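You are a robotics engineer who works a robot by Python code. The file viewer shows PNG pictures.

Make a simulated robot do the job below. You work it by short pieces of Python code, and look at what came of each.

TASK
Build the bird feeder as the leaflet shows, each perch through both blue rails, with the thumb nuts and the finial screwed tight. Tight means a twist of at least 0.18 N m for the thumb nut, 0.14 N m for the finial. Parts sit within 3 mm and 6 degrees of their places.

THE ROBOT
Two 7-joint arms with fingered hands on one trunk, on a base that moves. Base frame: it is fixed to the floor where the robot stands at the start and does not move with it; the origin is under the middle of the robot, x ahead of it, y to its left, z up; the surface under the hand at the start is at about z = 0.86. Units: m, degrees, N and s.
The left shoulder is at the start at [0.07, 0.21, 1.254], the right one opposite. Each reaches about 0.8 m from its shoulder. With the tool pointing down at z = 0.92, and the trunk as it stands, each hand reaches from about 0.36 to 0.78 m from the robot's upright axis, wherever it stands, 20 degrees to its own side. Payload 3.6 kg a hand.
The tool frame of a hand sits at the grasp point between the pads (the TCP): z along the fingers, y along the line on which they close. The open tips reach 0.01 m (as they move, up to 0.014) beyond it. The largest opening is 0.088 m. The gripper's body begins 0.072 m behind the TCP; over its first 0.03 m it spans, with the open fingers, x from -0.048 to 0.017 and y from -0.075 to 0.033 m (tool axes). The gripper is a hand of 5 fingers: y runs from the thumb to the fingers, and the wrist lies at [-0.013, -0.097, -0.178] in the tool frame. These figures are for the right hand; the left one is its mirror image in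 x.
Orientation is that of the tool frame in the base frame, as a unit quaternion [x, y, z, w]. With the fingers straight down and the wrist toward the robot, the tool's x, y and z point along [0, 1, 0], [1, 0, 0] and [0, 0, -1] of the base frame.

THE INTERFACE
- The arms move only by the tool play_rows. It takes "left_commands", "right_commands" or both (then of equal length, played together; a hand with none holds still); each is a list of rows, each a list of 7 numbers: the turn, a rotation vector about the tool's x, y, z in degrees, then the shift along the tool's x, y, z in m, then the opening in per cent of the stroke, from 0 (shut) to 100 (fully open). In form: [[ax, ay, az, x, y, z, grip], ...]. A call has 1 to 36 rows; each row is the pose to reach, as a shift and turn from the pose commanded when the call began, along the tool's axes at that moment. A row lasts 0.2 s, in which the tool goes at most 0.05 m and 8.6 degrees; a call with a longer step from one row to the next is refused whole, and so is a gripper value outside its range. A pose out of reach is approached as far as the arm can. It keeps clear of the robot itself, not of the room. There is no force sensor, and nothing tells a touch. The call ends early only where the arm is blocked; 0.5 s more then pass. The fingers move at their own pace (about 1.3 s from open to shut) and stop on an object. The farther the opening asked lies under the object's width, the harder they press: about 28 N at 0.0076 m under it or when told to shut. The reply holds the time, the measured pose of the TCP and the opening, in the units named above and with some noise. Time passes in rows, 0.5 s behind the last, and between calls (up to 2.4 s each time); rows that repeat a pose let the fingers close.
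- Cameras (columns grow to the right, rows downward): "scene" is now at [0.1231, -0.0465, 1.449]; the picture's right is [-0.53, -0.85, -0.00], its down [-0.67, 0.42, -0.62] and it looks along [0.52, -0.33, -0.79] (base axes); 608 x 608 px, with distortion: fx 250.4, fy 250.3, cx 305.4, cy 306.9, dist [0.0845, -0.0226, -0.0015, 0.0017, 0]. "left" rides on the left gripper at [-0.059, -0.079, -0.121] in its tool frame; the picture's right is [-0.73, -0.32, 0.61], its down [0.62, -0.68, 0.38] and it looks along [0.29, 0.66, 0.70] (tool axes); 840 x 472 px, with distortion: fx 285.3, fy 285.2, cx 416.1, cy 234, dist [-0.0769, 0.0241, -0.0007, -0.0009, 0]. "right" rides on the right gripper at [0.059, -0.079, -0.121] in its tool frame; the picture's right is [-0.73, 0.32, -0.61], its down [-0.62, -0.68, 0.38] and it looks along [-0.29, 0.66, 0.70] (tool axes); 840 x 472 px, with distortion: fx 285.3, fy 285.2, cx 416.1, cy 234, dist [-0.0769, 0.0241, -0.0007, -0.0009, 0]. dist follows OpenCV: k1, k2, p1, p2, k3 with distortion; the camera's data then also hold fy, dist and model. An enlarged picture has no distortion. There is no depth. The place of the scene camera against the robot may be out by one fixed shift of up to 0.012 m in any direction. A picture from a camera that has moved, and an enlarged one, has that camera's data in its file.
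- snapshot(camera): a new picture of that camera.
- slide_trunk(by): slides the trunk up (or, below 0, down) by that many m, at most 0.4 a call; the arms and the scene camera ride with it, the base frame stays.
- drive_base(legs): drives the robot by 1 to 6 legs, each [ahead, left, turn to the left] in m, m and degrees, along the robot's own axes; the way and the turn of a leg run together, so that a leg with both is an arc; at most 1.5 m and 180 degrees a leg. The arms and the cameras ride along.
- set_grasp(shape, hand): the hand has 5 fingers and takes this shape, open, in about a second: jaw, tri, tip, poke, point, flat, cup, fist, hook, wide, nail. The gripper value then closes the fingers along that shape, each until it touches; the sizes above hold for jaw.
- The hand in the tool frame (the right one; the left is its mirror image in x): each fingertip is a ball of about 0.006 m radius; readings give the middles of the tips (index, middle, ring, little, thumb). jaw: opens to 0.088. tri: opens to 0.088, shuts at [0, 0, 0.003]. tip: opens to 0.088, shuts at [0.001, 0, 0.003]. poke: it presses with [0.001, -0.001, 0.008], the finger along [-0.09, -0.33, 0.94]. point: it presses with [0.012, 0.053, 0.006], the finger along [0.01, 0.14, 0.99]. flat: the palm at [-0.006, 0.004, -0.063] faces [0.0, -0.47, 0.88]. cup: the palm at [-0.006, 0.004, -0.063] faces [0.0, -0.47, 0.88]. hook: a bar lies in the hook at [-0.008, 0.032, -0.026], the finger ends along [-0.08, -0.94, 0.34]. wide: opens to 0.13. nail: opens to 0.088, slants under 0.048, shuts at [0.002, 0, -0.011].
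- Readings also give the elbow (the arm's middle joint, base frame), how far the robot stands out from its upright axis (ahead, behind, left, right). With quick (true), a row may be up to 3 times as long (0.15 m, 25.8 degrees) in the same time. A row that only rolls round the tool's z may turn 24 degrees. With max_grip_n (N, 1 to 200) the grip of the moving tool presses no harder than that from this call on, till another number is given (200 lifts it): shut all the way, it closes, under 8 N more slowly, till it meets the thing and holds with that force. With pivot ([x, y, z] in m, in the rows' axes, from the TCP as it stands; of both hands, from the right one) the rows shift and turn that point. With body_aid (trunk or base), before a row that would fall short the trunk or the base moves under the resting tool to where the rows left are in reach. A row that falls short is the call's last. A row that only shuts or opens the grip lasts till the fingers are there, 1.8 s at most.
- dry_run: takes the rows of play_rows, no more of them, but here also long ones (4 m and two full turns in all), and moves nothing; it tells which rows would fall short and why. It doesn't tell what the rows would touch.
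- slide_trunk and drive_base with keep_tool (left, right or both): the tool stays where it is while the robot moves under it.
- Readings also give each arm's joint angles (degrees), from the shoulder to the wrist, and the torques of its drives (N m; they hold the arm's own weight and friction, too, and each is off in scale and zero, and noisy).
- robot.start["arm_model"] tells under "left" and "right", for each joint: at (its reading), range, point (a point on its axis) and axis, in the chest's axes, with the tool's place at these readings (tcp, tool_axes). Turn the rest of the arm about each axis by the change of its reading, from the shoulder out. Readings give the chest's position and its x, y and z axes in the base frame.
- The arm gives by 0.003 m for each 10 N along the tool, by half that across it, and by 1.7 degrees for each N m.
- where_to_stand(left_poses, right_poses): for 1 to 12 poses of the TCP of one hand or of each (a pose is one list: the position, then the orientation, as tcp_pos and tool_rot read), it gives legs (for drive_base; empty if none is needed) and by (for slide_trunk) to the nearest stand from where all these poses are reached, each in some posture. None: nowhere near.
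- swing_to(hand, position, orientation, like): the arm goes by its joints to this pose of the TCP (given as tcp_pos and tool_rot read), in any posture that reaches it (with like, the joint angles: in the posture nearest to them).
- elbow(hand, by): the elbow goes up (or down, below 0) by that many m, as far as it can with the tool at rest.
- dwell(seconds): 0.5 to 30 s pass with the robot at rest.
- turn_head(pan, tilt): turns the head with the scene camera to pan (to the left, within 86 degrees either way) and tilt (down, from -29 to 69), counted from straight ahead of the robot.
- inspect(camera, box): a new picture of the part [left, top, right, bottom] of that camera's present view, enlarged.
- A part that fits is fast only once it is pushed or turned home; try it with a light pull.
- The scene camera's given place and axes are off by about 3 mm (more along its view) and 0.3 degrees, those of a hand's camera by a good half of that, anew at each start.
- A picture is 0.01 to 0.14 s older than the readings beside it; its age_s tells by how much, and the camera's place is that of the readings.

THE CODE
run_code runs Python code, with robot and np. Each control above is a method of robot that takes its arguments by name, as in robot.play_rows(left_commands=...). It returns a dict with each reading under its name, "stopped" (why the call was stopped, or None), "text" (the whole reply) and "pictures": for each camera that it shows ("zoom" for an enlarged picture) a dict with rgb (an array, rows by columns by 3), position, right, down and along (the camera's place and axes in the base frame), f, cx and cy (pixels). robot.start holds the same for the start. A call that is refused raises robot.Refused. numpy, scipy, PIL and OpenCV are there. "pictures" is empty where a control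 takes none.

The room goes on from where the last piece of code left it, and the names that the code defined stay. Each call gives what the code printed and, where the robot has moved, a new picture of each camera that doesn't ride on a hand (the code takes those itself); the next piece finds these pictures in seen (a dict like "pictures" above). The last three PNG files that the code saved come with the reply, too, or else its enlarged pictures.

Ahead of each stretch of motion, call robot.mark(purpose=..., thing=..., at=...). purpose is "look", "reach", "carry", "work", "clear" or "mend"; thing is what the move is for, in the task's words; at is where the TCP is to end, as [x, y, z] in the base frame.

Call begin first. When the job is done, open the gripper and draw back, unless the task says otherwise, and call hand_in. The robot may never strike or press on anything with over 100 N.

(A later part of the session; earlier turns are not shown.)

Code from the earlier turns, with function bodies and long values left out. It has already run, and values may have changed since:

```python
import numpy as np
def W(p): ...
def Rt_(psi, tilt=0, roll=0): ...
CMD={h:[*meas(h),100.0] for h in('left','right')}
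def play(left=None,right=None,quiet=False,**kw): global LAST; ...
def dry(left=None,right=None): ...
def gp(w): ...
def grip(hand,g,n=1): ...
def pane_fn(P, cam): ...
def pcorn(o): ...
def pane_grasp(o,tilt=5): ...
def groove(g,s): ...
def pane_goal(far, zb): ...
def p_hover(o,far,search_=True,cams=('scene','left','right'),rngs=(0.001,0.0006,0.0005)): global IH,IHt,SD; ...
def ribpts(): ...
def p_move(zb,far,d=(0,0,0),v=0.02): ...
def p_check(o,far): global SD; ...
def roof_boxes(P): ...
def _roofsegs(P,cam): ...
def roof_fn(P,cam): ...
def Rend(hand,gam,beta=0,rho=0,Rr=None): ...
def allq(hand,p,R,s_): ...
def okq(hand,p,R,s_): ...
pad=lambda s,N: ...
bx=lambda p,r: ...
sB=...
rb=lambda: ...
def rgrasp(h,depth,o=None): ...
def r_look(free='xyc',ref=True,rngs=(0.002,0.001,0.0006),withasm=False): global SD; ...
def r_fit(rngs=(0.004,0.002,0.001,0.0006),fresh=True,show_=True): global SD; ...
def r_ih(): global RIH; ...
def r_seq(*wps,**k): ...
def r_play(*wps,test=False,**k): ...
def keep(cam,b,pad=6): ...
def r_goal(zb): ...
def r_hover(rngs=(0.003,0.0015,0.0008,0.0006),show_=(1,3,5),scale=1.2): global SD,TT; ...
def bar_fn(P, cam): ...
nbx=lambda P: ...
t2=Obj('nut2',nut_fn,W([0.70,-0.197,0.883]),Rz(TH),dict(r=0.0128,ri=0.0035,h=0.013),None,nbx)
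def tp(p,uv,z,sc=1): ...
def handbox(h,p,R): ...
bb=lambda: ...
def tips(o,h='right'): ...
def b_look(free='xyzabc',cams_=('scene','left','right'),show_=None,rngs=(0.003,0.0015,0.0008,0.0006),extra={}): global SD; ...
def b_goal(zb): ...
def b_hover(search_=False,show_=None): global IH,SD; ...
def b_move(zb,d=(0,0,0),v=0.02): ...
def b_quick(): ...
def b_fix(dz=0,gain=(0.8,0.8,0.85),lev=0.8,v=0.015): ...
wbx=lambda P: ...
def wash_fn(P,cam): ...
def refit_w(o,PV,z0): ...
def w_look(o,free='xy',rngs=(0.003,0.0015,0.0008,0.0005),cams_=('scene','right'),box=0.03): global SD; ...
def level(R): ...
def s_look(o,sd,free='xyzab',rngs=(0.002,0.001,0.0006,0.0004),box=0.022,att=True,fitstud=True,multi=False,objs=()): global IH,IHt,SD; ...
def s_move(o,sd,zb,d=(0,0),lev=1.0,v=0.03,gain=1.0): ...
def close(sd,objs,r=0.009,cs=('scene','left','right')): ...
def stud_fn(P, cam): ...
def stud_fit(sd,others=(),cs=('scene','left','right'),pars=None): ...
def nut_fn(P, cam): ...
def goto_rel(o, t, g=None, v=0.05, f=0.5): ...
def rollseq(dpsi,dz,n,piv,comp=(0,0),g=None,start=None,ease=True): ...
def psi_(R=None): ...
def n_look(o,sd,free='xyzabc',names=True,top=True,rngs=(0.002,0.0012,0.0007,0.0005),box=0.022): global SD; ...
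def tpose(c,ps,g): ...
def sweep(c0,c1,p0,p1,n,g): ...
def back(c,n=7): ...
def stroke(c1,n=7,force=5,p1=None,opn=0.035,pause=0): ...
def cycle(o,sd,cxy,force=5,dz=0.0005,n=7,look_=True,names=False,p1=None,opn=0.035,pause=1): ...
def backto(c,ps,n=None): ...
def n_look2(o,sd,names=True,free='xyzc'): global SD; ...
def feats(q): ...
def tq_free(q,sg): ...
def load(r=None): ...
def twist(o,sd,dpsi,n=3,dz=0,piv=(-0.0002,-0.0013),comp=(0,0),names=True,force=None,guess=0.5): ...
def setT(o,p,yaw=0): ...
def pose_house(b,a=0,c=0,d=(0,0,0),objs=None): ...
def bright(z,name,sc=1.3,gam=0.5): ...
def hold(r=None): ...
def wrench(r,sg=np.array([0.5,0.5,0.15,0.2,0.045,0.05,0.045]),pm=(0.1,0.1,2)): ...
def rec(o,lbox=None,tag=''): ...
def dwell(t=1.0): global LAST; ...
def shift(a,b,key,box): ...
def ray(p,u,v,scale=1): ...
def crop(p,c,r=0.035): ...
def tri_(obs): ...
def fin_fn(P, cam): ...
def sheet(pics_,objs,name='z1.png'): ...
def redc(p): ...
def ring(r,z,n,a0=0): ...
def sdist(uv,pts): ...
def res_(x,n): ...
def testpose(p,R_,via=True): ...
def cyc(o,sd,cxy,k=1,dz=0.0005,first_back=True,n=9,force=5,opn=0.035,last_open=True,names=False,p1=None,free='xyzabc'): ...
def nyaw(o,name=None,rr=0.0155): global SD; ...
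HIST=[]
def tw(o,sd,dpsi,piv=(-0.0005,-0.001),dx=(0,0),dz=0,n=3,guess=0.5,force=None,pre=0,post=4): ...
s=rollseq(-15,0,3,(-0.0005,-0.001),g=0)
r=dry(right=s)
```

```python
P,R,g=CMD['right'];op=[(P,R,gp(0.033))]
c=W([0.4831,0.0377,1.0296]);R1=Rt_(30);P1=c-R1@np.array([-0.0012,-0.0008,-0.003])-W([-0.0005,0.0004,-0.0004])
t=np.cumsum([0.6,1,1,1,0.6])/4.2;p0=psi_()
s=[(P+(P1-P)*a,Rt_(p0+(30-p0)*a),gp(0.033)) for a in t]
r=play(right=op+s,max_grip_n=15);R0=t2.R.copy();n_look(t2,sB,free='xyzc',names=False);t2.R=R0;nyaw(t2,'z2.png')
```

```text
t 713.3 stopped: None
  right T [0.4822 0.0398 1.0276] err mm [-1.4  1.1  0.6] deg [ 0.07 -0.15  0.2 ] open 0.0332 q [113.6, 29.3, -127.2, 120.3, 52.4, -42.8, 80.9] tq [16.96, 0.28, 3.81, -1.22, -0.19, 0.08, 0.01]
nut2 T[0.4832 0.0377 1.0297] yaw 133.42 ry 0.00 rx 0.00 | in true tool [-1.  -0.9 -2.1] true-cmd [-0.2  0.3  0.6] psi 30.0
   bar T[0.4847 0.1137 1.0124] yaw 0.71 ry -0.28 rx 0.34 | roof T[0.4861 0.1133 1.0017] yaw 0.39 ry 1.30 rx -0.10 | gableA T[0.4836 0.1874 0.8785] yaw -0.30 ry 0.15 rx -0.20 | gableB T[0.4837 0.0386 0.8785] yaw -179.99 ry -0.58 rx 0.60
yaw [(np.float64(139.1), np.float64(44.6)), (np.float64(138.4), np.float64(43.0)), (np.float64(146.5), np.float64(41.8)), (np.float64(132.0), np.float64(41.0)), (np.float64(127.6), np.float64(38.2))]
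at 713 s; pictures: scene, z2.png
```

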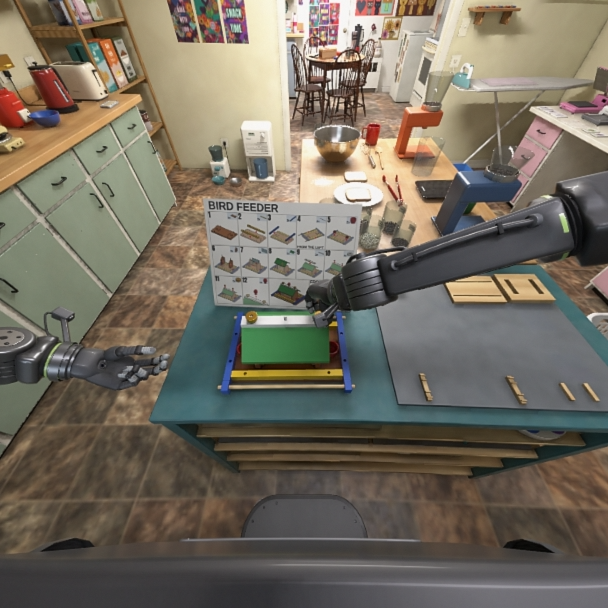

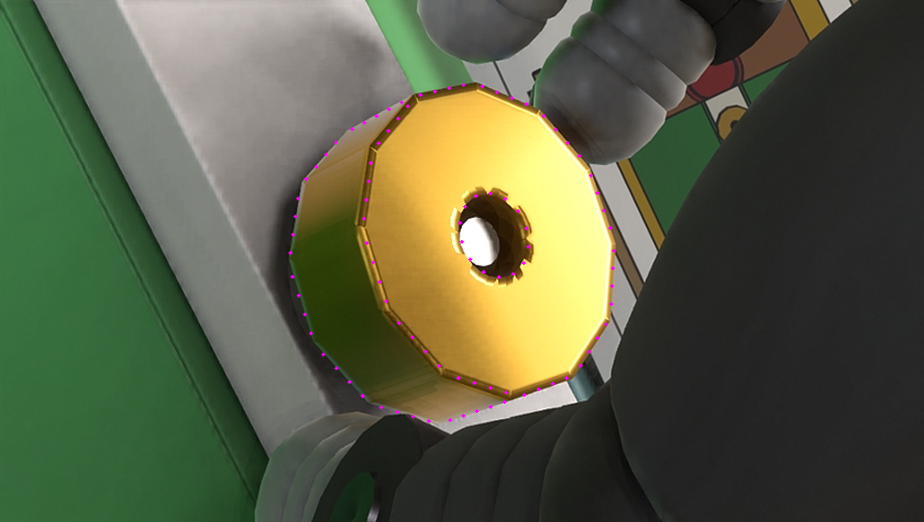

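```python
tw(t2,sB,-8,force=18,pre=1,dz=-0.0005,guess=0.0,n=3,post=5,piv=(-0.001,-0.0008))
```

```text
t 716.0
nut2 T[0.4832 0.0376 1.0296] yaw 134.11 ry 0.00 rx 0.00 | in true tool [-1.1 -1.  -2.6] true-cmd [-0.1  0.3  0.5] psi 22.0
   bar T[0.4847 0.1132 1.0123] yaw 0.66 ry -0.37 rx 0.33 | roof T[0.4859 0.1131 1.0017] yaw 0.31 ry 1.28 rx -0.09 | gableA T[0.4837 0.1873 0.8785] yaw -0.30 ry -0.02 rx -0.16 | gableB T[0.4837 0.0386 0.8785] yaw -179.99 ry -0.50 rx 0.63
yaw [(np.float64(135.9), np.float64(34.2)), (np.float64(135.9), np.float64(33.9)), (np.float64(129.6), np.float64(29.4)), (np.float64(146.9), np.float64(26.3)), (np.float64(146.0), np.float64(25.5))]
dt [-1.6  -0.4  -0.8   0.39  0.23 -0.13  0.01] F [ 0.1 -0.6  2.3] M [-0.027 -0.078  0.096] sd 0.035
tips [[8.9, 11.2], [-7.2, 15.4], [-1.4, -15.5]] centre [-2.5  0.3] R 15.8 open 0.0151
at 716 s; pictures: scene, z2.png, z1.png
```

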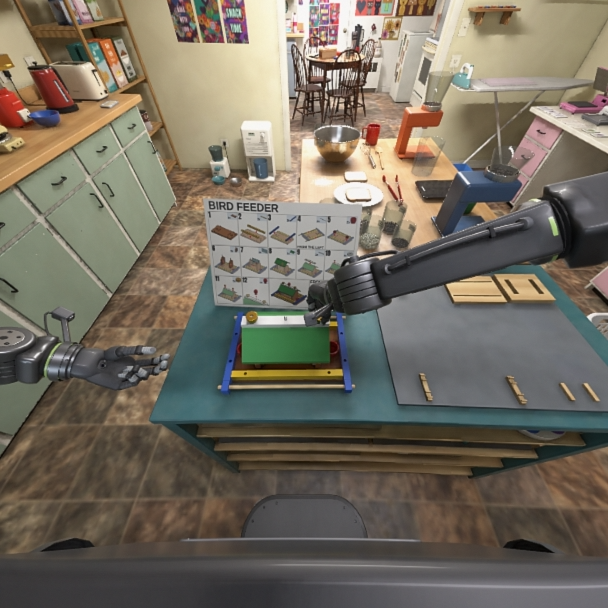

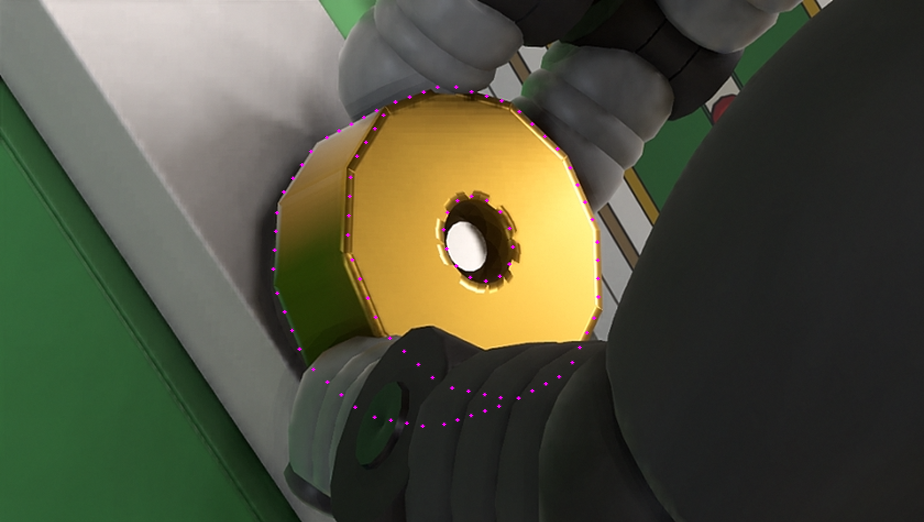

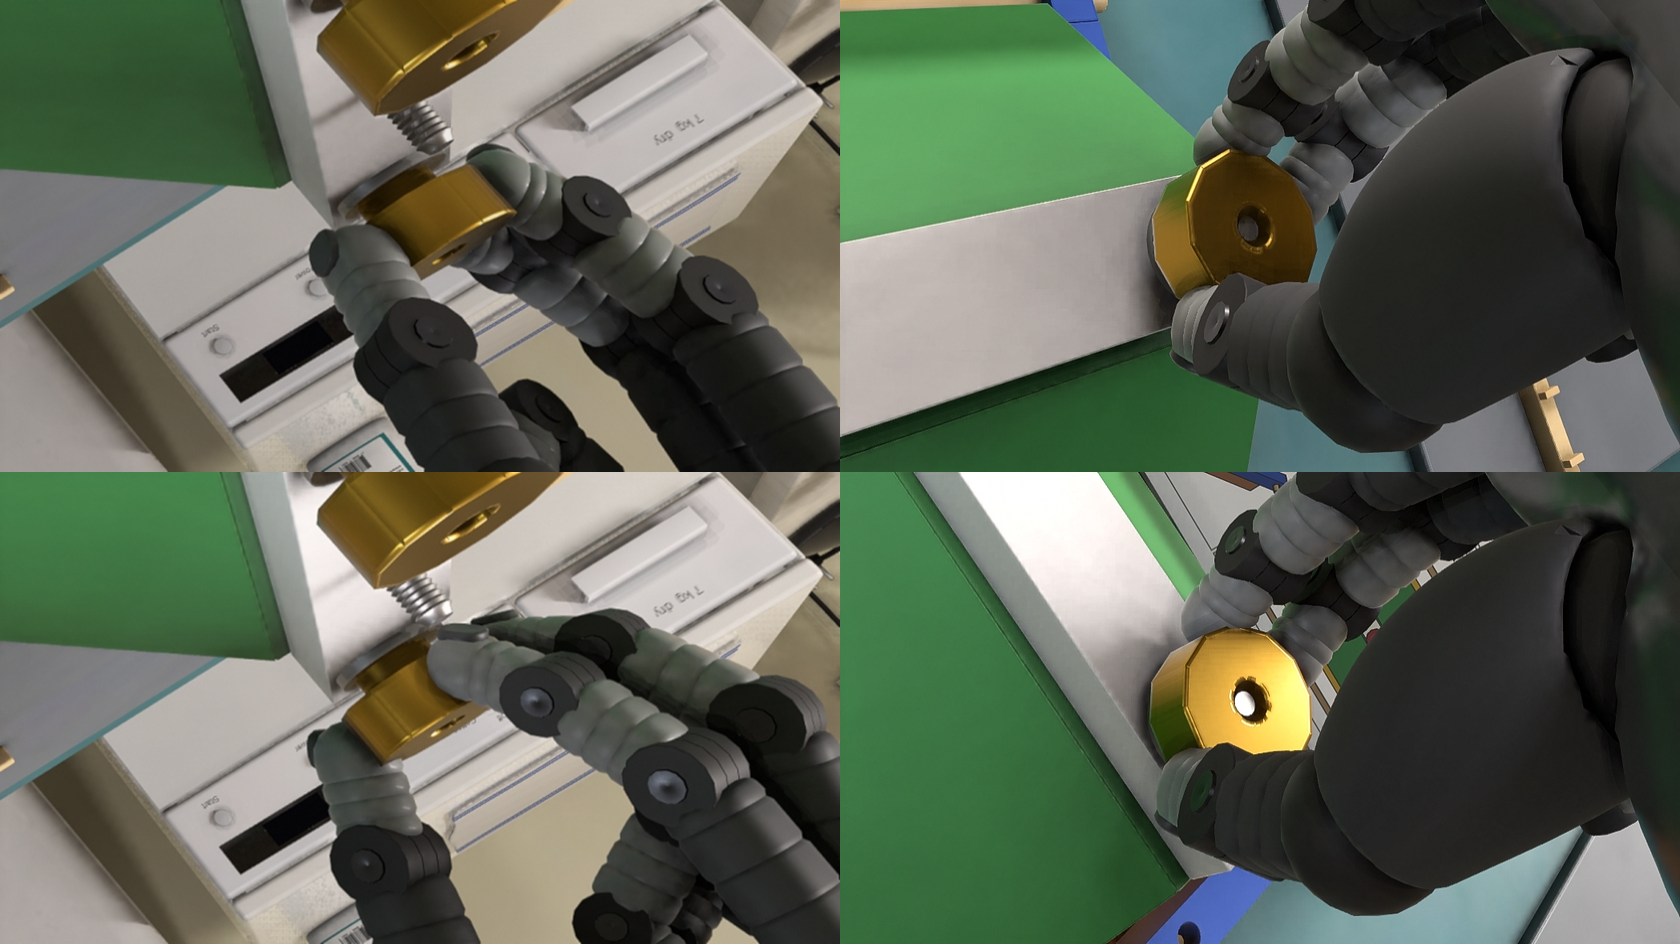

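```python
tw(t2,sB,-12,force=25,dz=0.0001,guess=0.4,n=4,post=7,piv=(-0.001,-0.0008))
```

```text
t 718.3
nut2 T[0.4826 0.0374 1.0295] yaw 120.34 ry 0.00 rx 0.00 | in true tool [-0.4 -2.3 -3.3] true-cmd [ 0.7 -0.4 -0.4] psi 10.0
   bar T[0.4845 0.1129 1.0122] yaw 0.52 ry -0.22 rx 0.39 | roof T[0.4857 0.113  1.0018] yaw 0.11 ry 1.17 rx -0.16 | gableA T[0.4838 0.1874 0.8785] yaw -0.30 ry -0.10 rx -0.17 | gableB T[0.4835 0.0386 0.8785] yaw -180.00 ry -0.22 rx 0.69
yaw [(np.float64(116.9), np.float64(28.3)), (np.float64(147.5), np.float64(28.1)), (np.float64(117.3), np.float64(27.9)), (np.float64(140.9), np.float64(25.5)), (np.float64(136.9), np.float64(24.8))]
dt [-0.74 -0.25 -0.84  0.24  0.34 -0.28  0.13] F [-0.6 -1.1  1.3] M [-0.042 -0.05   0.246] sd 0.036
tips [[8.9, 11.2], [-3.2, 14.5], [5.4, -16.5]] centre [-1.1 -1.6] R 16.2 open 0.0125
at 718 s; pictures: scene, z2.png, z1.png
```

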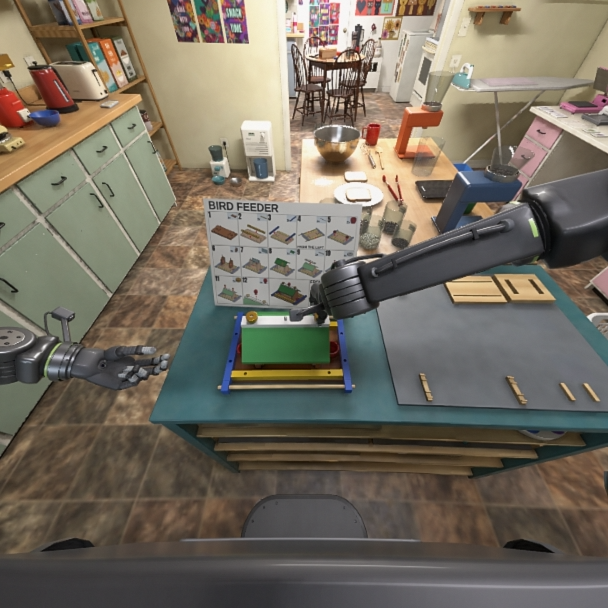

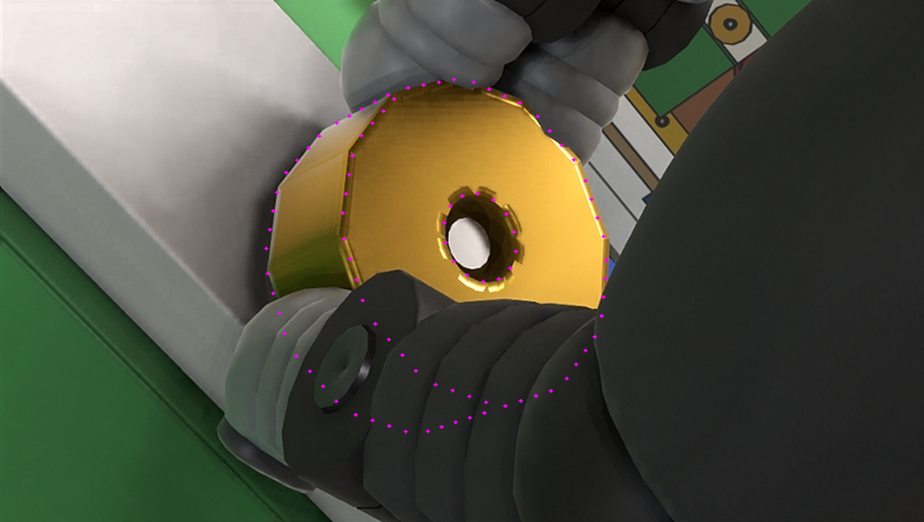

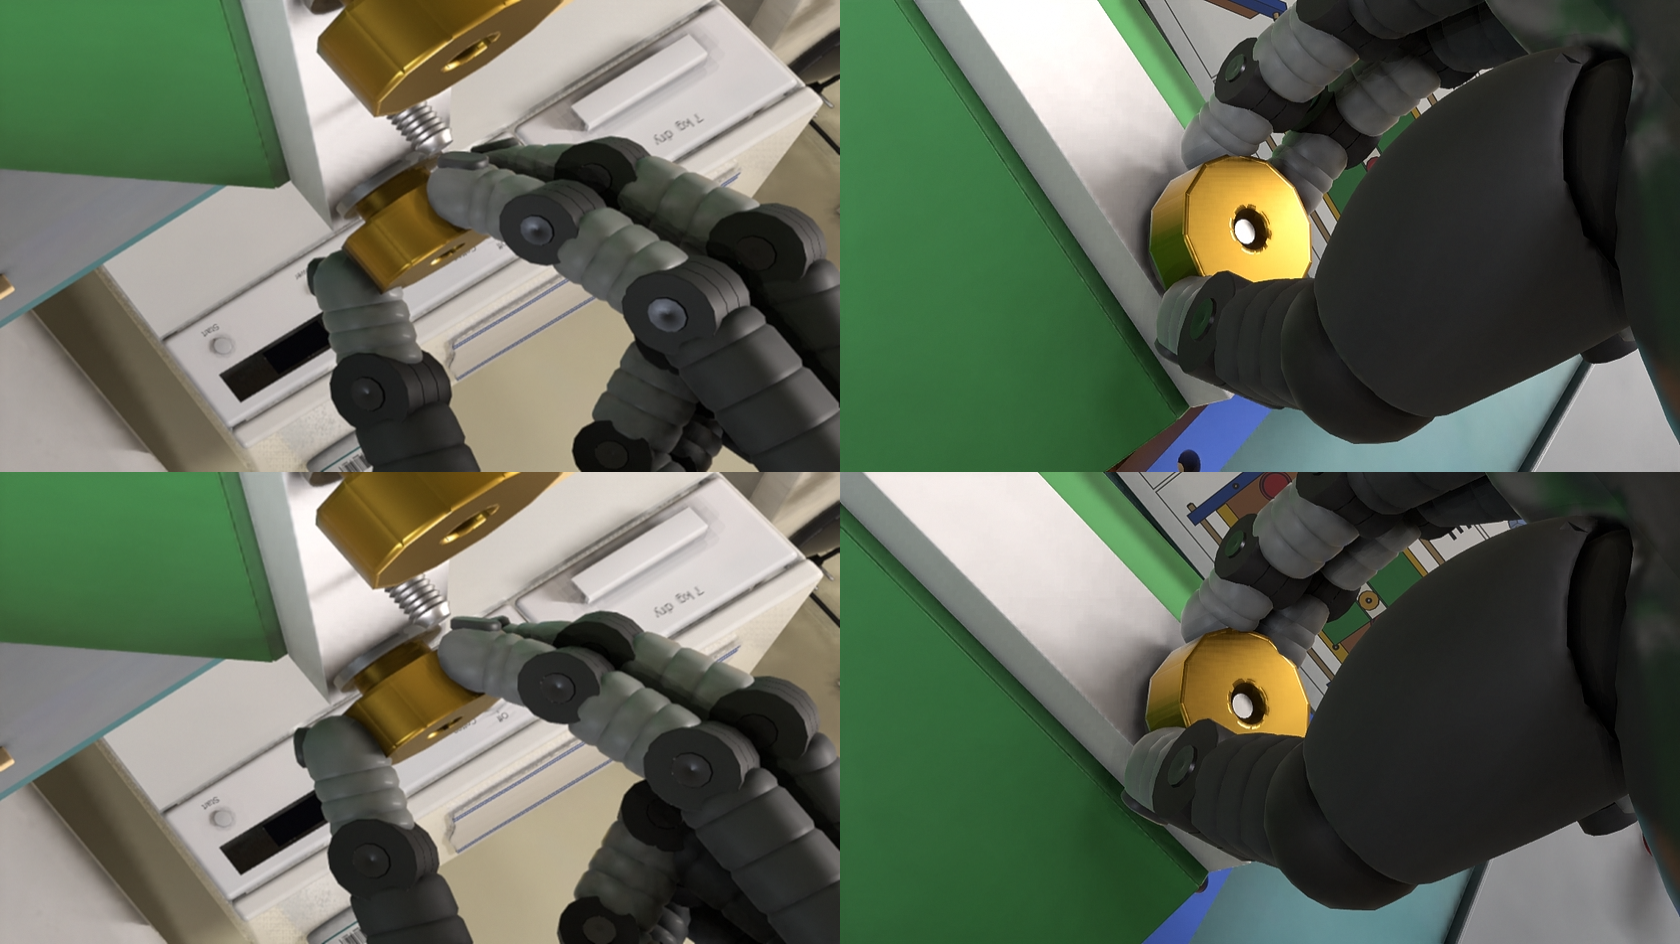

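```python
r=play(right=grip('right',gp(0.031)),max_grip_n=18);R0=t2.R.copy();n_look(t2,sB,free='xyzc',names=False);t2.R=R0;nyaw(t2,'z2.png');rec(t2)
print(np.array(HIST[-2]['r']['right_joint torques'])-np.array(HIST[-1]['r']['right_joint torques']))
```

```text
t 720.0 stopped: None
  right T [0.4856 0.0384 1.0262] err mm [ 1.5 -0.2 -0.4] deg [-0.1   0.06  0.32] open 0.0324 q [110.7, 25.5, -122.8, 120.8, 52.4, -60.0, 99.9] tq [17.7, 0.09, 3.57, -0.87, -0.29, -0.04, 0.01]
nut2 T[0.4827 0.0376 1.0298] yaw 122.31 ry 0.00 rx 0.00 | in true tool [ 0.  -1.9 -4. ] true-cmd [ 0.4 -0.6 -0.8] psi 10.0
   bar T[0.4847 0.113  1.0123] yaw 0.55 ry -0.09 rx 0.40 | roof T[0.4858 0.1133 1.002 ] yaw 0.26 ry 1.51 rx -0.02 | gableA T[0.4838 0.1874 0.8785] yaw -0.30 ry -0.15 rx -0.23 | gableB T[0.4834 0.0386 0.8785] yaw -180.00 ry -0.09 rx 0.70
yaw [(np.float64(120.8), np.float64(51.5)), (np.float64(120.6), np.float64(51.4)), (np.float64(121.0), np.float64(51.3)), (np.float64(116.2), np.float64(37.4)), (np.float64(103.4), np.float64(32.5))]
dt [ 0.24 -0.06 -0.15  0.05 -0.01  0.02 -0.01] F [-0.   0.   0.3] M [-0.014  0.017 -0.026] sd 0.036
tips [[7.4, 21.3], [-7.5, 22.1], [1.2, -21.8]] centre [-1.2  0.5] R 22.5 open 0.0324
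[-0.98 -0.21 -0.69  0.19  0.35 -0.3   0.14]
at 720 s; pictures: scene, z2.png, z1.png
```

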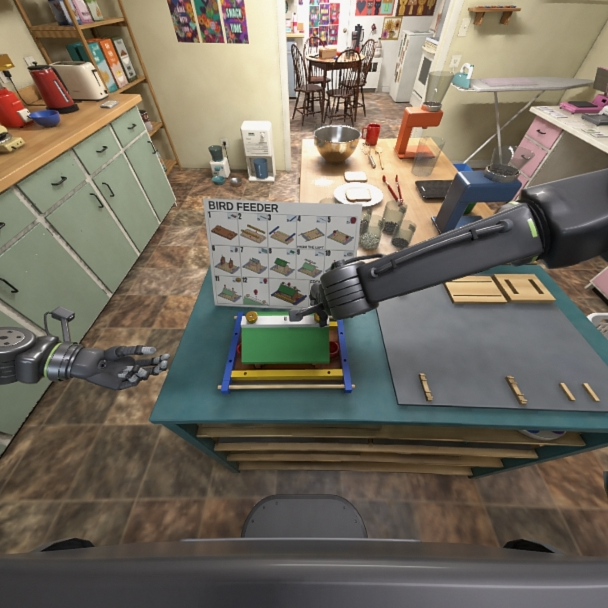

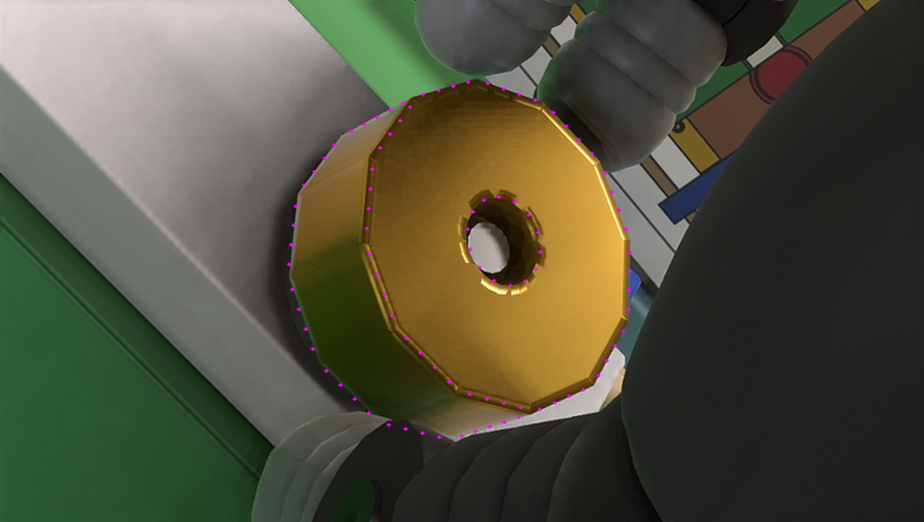

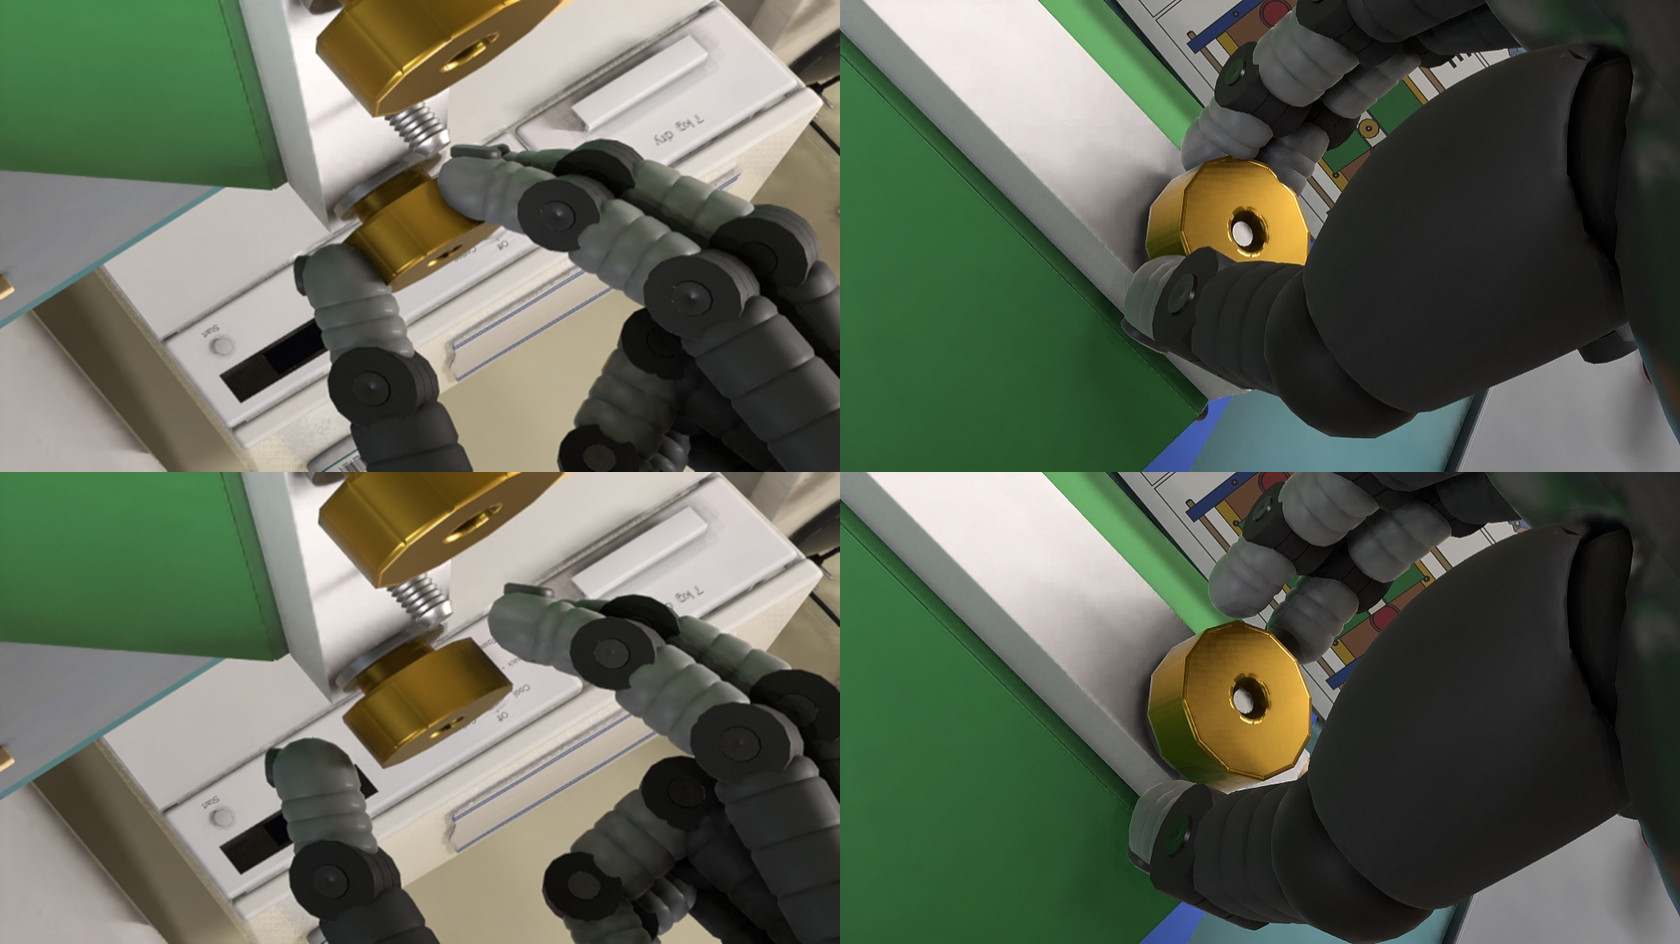

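```python
P,R,g=CMD['right'];P1=P+R@[0.0005,-0.0007,-0.0008]
r=play(right=[(P1,R,g),(P1,R,0)],max_grip_n=17);R0=t2.R.copy();n_look(t2,sB,free='xyzc',names=False);t2.R=R0;nyaw(t2,'z2.png');rec(t2)
```

```text
t 721.4 stopped: None
  right T [0.4837 0.0374 1.0274] err mm [ 0.4 -1.6  0. ] deg [-0.1   0.06  0.32] open 0.0193 q [110.7, 25.6, -122.8, 121.0, 52.4, -60.1, 100.0] tq [17.67, -0.04, 4.02, -0.74, -0.35, -0.06, 0.09]
nut2 T[0.4825 0.0376 1.0296] yaw 119.30 ry 0.00 rx 0.00 | in true tool [-0.2 -1.3 -3.3] true-cmd [ 0.4 -1.  -1.1] psi 10.0
   bar T[0.4846 0.113  1.0122] yaw 0.51 ry -0.07 rx 0.41 | roof T[0.4856 0.1132 1.002 ] yaw 0.19 ry 1.42 rx -0.04 | gableA T[0.4838 0.1874 0.8785] yaw -0.30 ry -0.25 rx -0.30 | gableB T[0.4834 0.0386 0.8785] yaw -180.00 ry -0.04 rx 0.60
yaw [(np.float64(120.6), np.float64(43.3)), (np.float64(121.6), np.float64(40.6)), (np.float64(133.6), np.float64(32.6)), (np.float64(111.5), np.float64(30.8)), (np.float64(115.6), np.float64(28.7))]
dt [ 0.24 -0.18  0.31  0.18 -0.07  0.    0.07] F [ 0.4 -0.4 -0.8] M [-0.083 -0.019  0.074] sd 0.036
tips [[7.4, 14.5], [-9.0, 14.9], [0.2, -15.0]] centre [-1.1  1. ] R 16.0 open 0.0193
at 721 s; pictures: scene, z2.png, z1.png
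```

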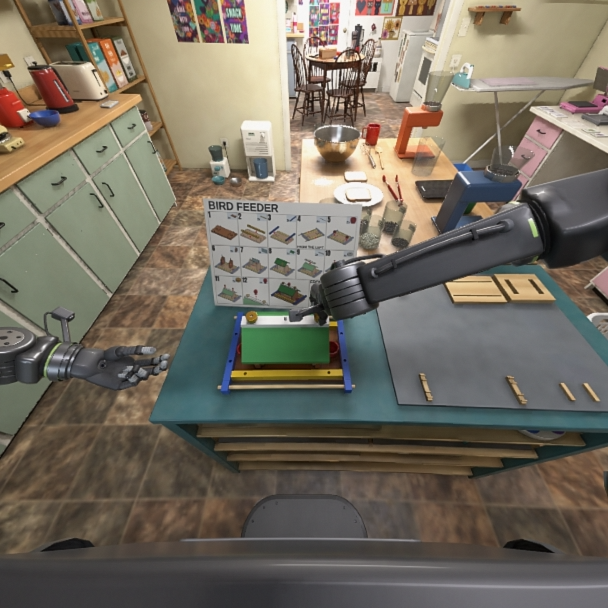

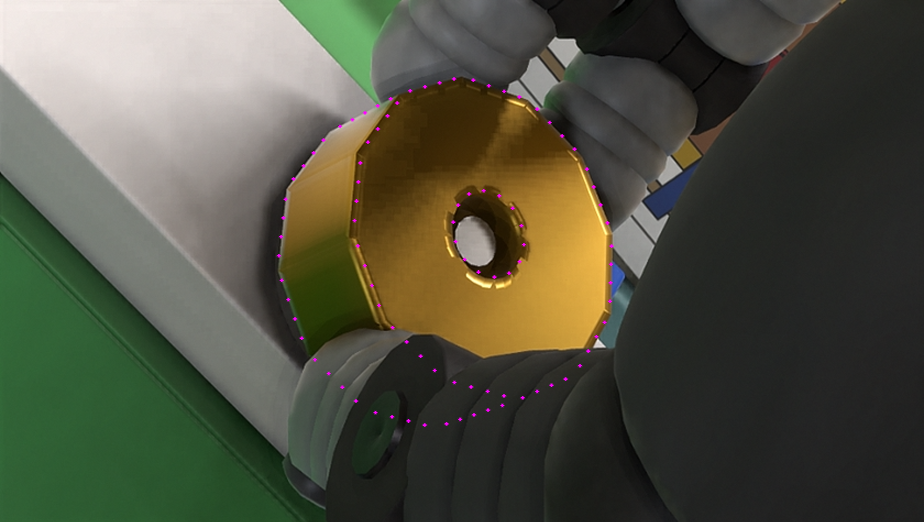

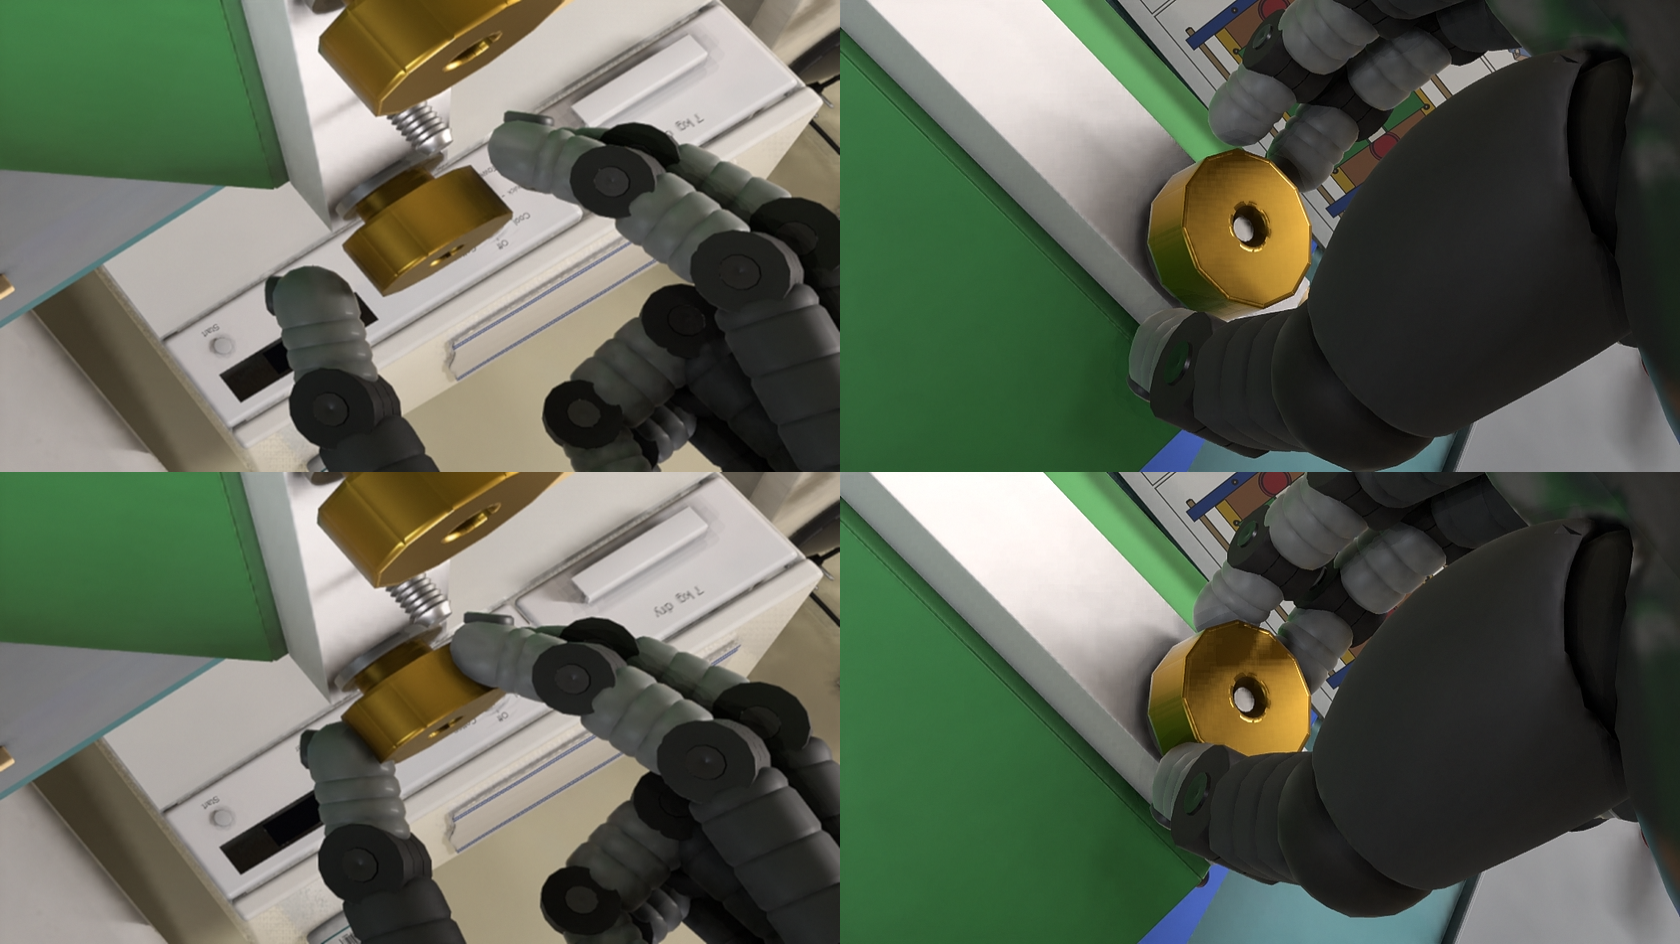

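```python
tw(t2,sB,-12,force=25,dz=-0.0001,guess=0.2,n=4,post=6,piv=(-0.0005,-0.001),dx=(0.0002,0))
```

```text
t 723.8
nut2 T[0.4831 0.0376 1.0298] yaw 118.10 ry 0.00 rx 0.00 | in true tool [-1.  -0.8 -2.8] true-cmd [ 0.5 -0.5 -0.4] psi -2.0
   bar T[0.4849 0.113  1.0123] yaw 0.51 ry 0.07 rx 0.39 | roof T[0.486  0.1132 1.002 ] yaw 0.15 ry 1.56 rx -0.07 | gableA T[0.4839 0.1874 0.8785] yaw -0.30 ry -0.17 rx -0.36 | gableB T[0.4833 0.0385 0.8785] yaw -180.00 ry 0.07 rx 0.37
yaw [(np.float64(120.1), np.float64(39.1)), (np.float64(119.7), np.float64(37.9)), (np.float64(119.8), np.float64(37.8)), (np.float64(131.3), np.float64(27.7)), (np.float64(109.0), np.float64(25.6))]
dt [ 1.2   1.23 -0.06 -0.31 -0.07 -0.18  0.16] F [-0.8  0.5 -0.9] M [-0.016  0.112  0.118] sd 0.036
tips [[8.8, 12.9], [-11.1, 12.5], [-2.2, -14.6]] centre [-0.9  0.8] R 15.5 open 0.013
at 724 s; pictures: scene, z2.png, z1.png
```

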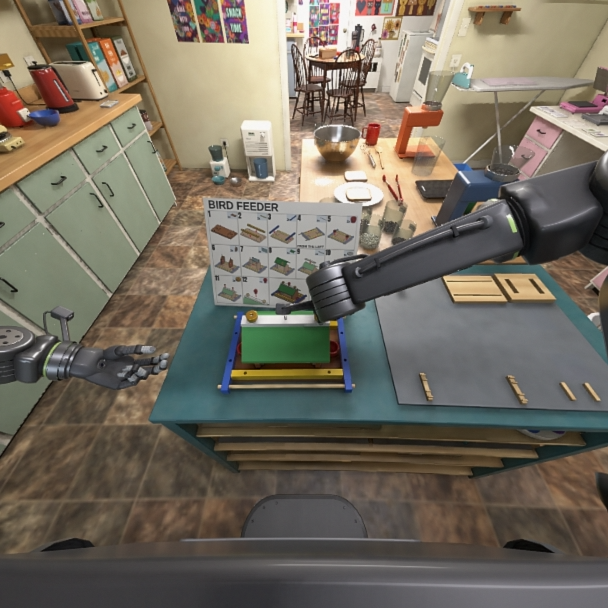

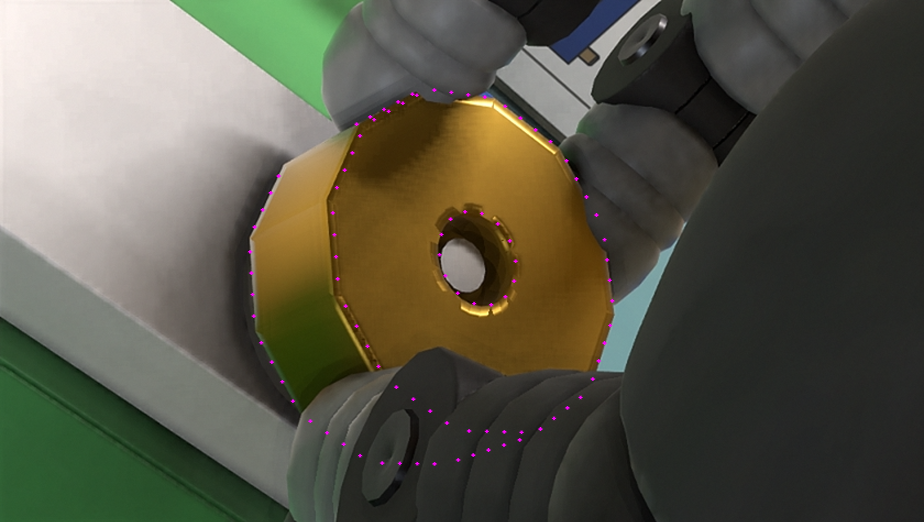

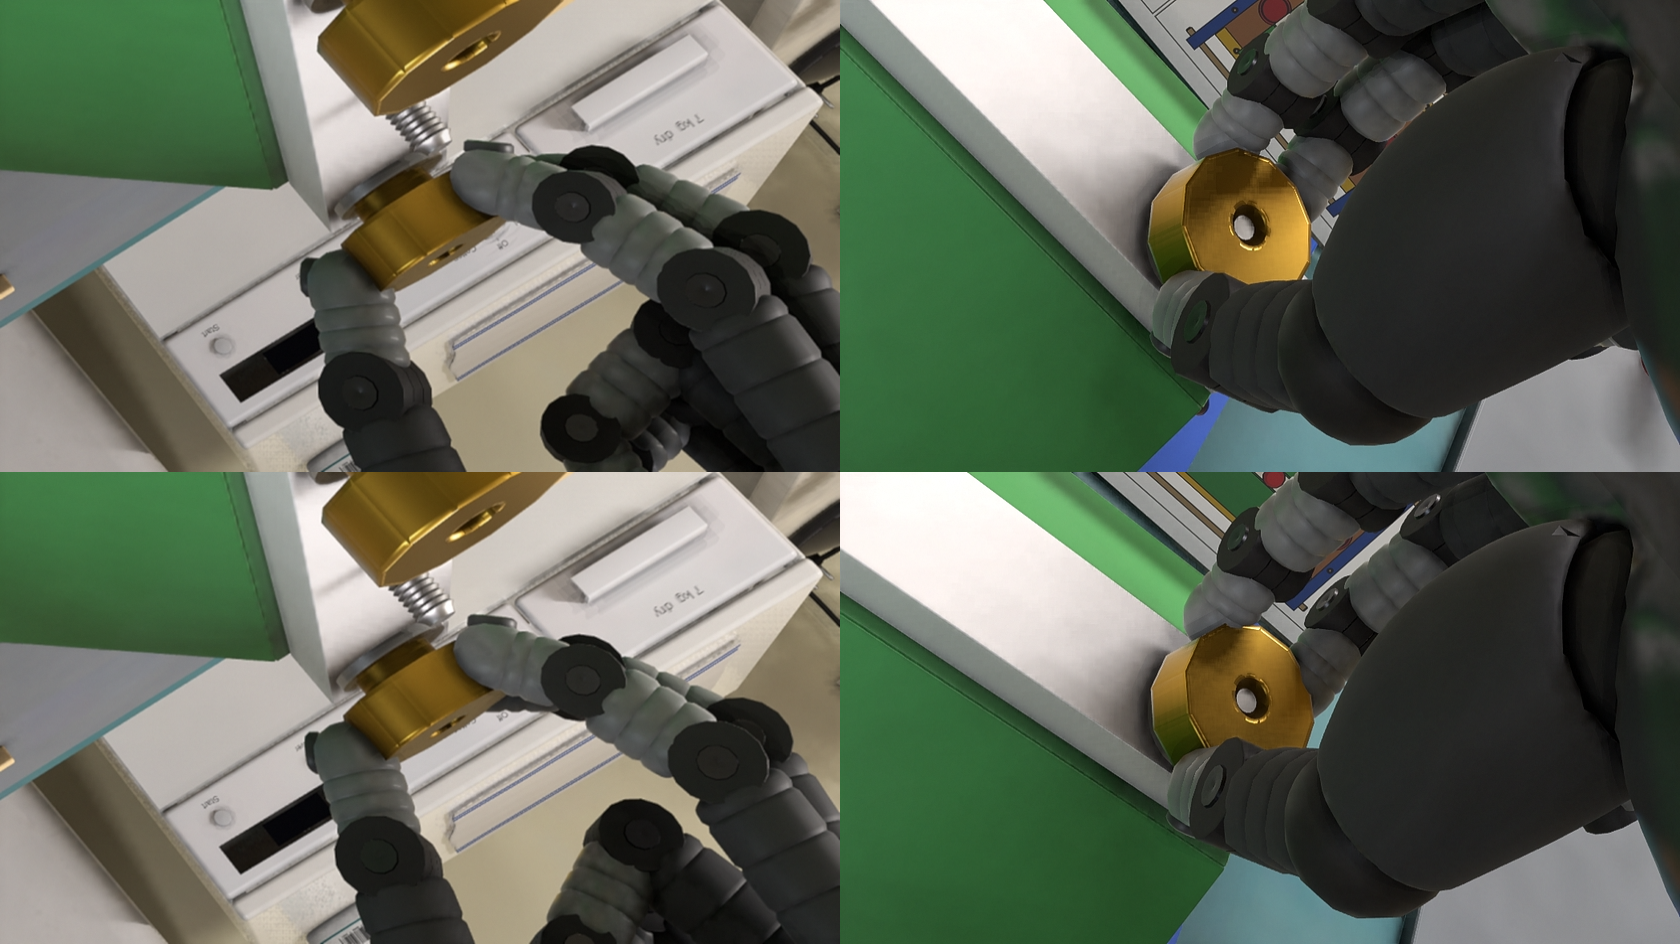

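```python
tw(t2,sB,-10,force=25,dz=-0.0003,guess=0.3,n=3,post=8,piv=(-0.001,-0.001),dx=(0.0004,0))
```

```text
t 726.6
nut2 T[0.4839 0.036  1.0296] yaw 115.73 ry 0.00 rx 0.00 | in true tool [-1.1 -0.6 -3.1] true-cmd [ 1.2 -2.2 -0.5] psi -12.0
   bar T[0.4856 0.1135 1.0119] yaw 0.22 ry -0.11 rx 0.35 | roof T[0.4857 0.1122 1.0021] yaw -0.04 ry 1.06 rx 0.16 | gableA T[0.4837 0.1874 0.8785] yaw -0.30 ry -0.37 rx -0.36 | gableB T[0.4833 0.0385 0.8785] yaw -180.00 ry 0.07 rx 0.37
yaw [(np.float64(116.6), np.float64(10.2)), (np.float64(116.0), np.float64(9.8)), (np.float64(137.3), np.float64(9.5)), (np.float64(103.6), np.float64(6.9)), (np.float64(100.2), np.float64(6.2))]
dt [-0.13 -0.52  0.6   0.57  0.07  0.32  0.05] F [ 1.1 -1.6 -0.4] M [-0.034  0.02   0.016] sd 0.035
tips [[5.2, -6.9], [-9.6, -11.0], [1.0, 18.2]] centre [-5.8  4.2] R 15.6 open 0.0
at 727 s; pictures: scene, z2.png, z1.png
```

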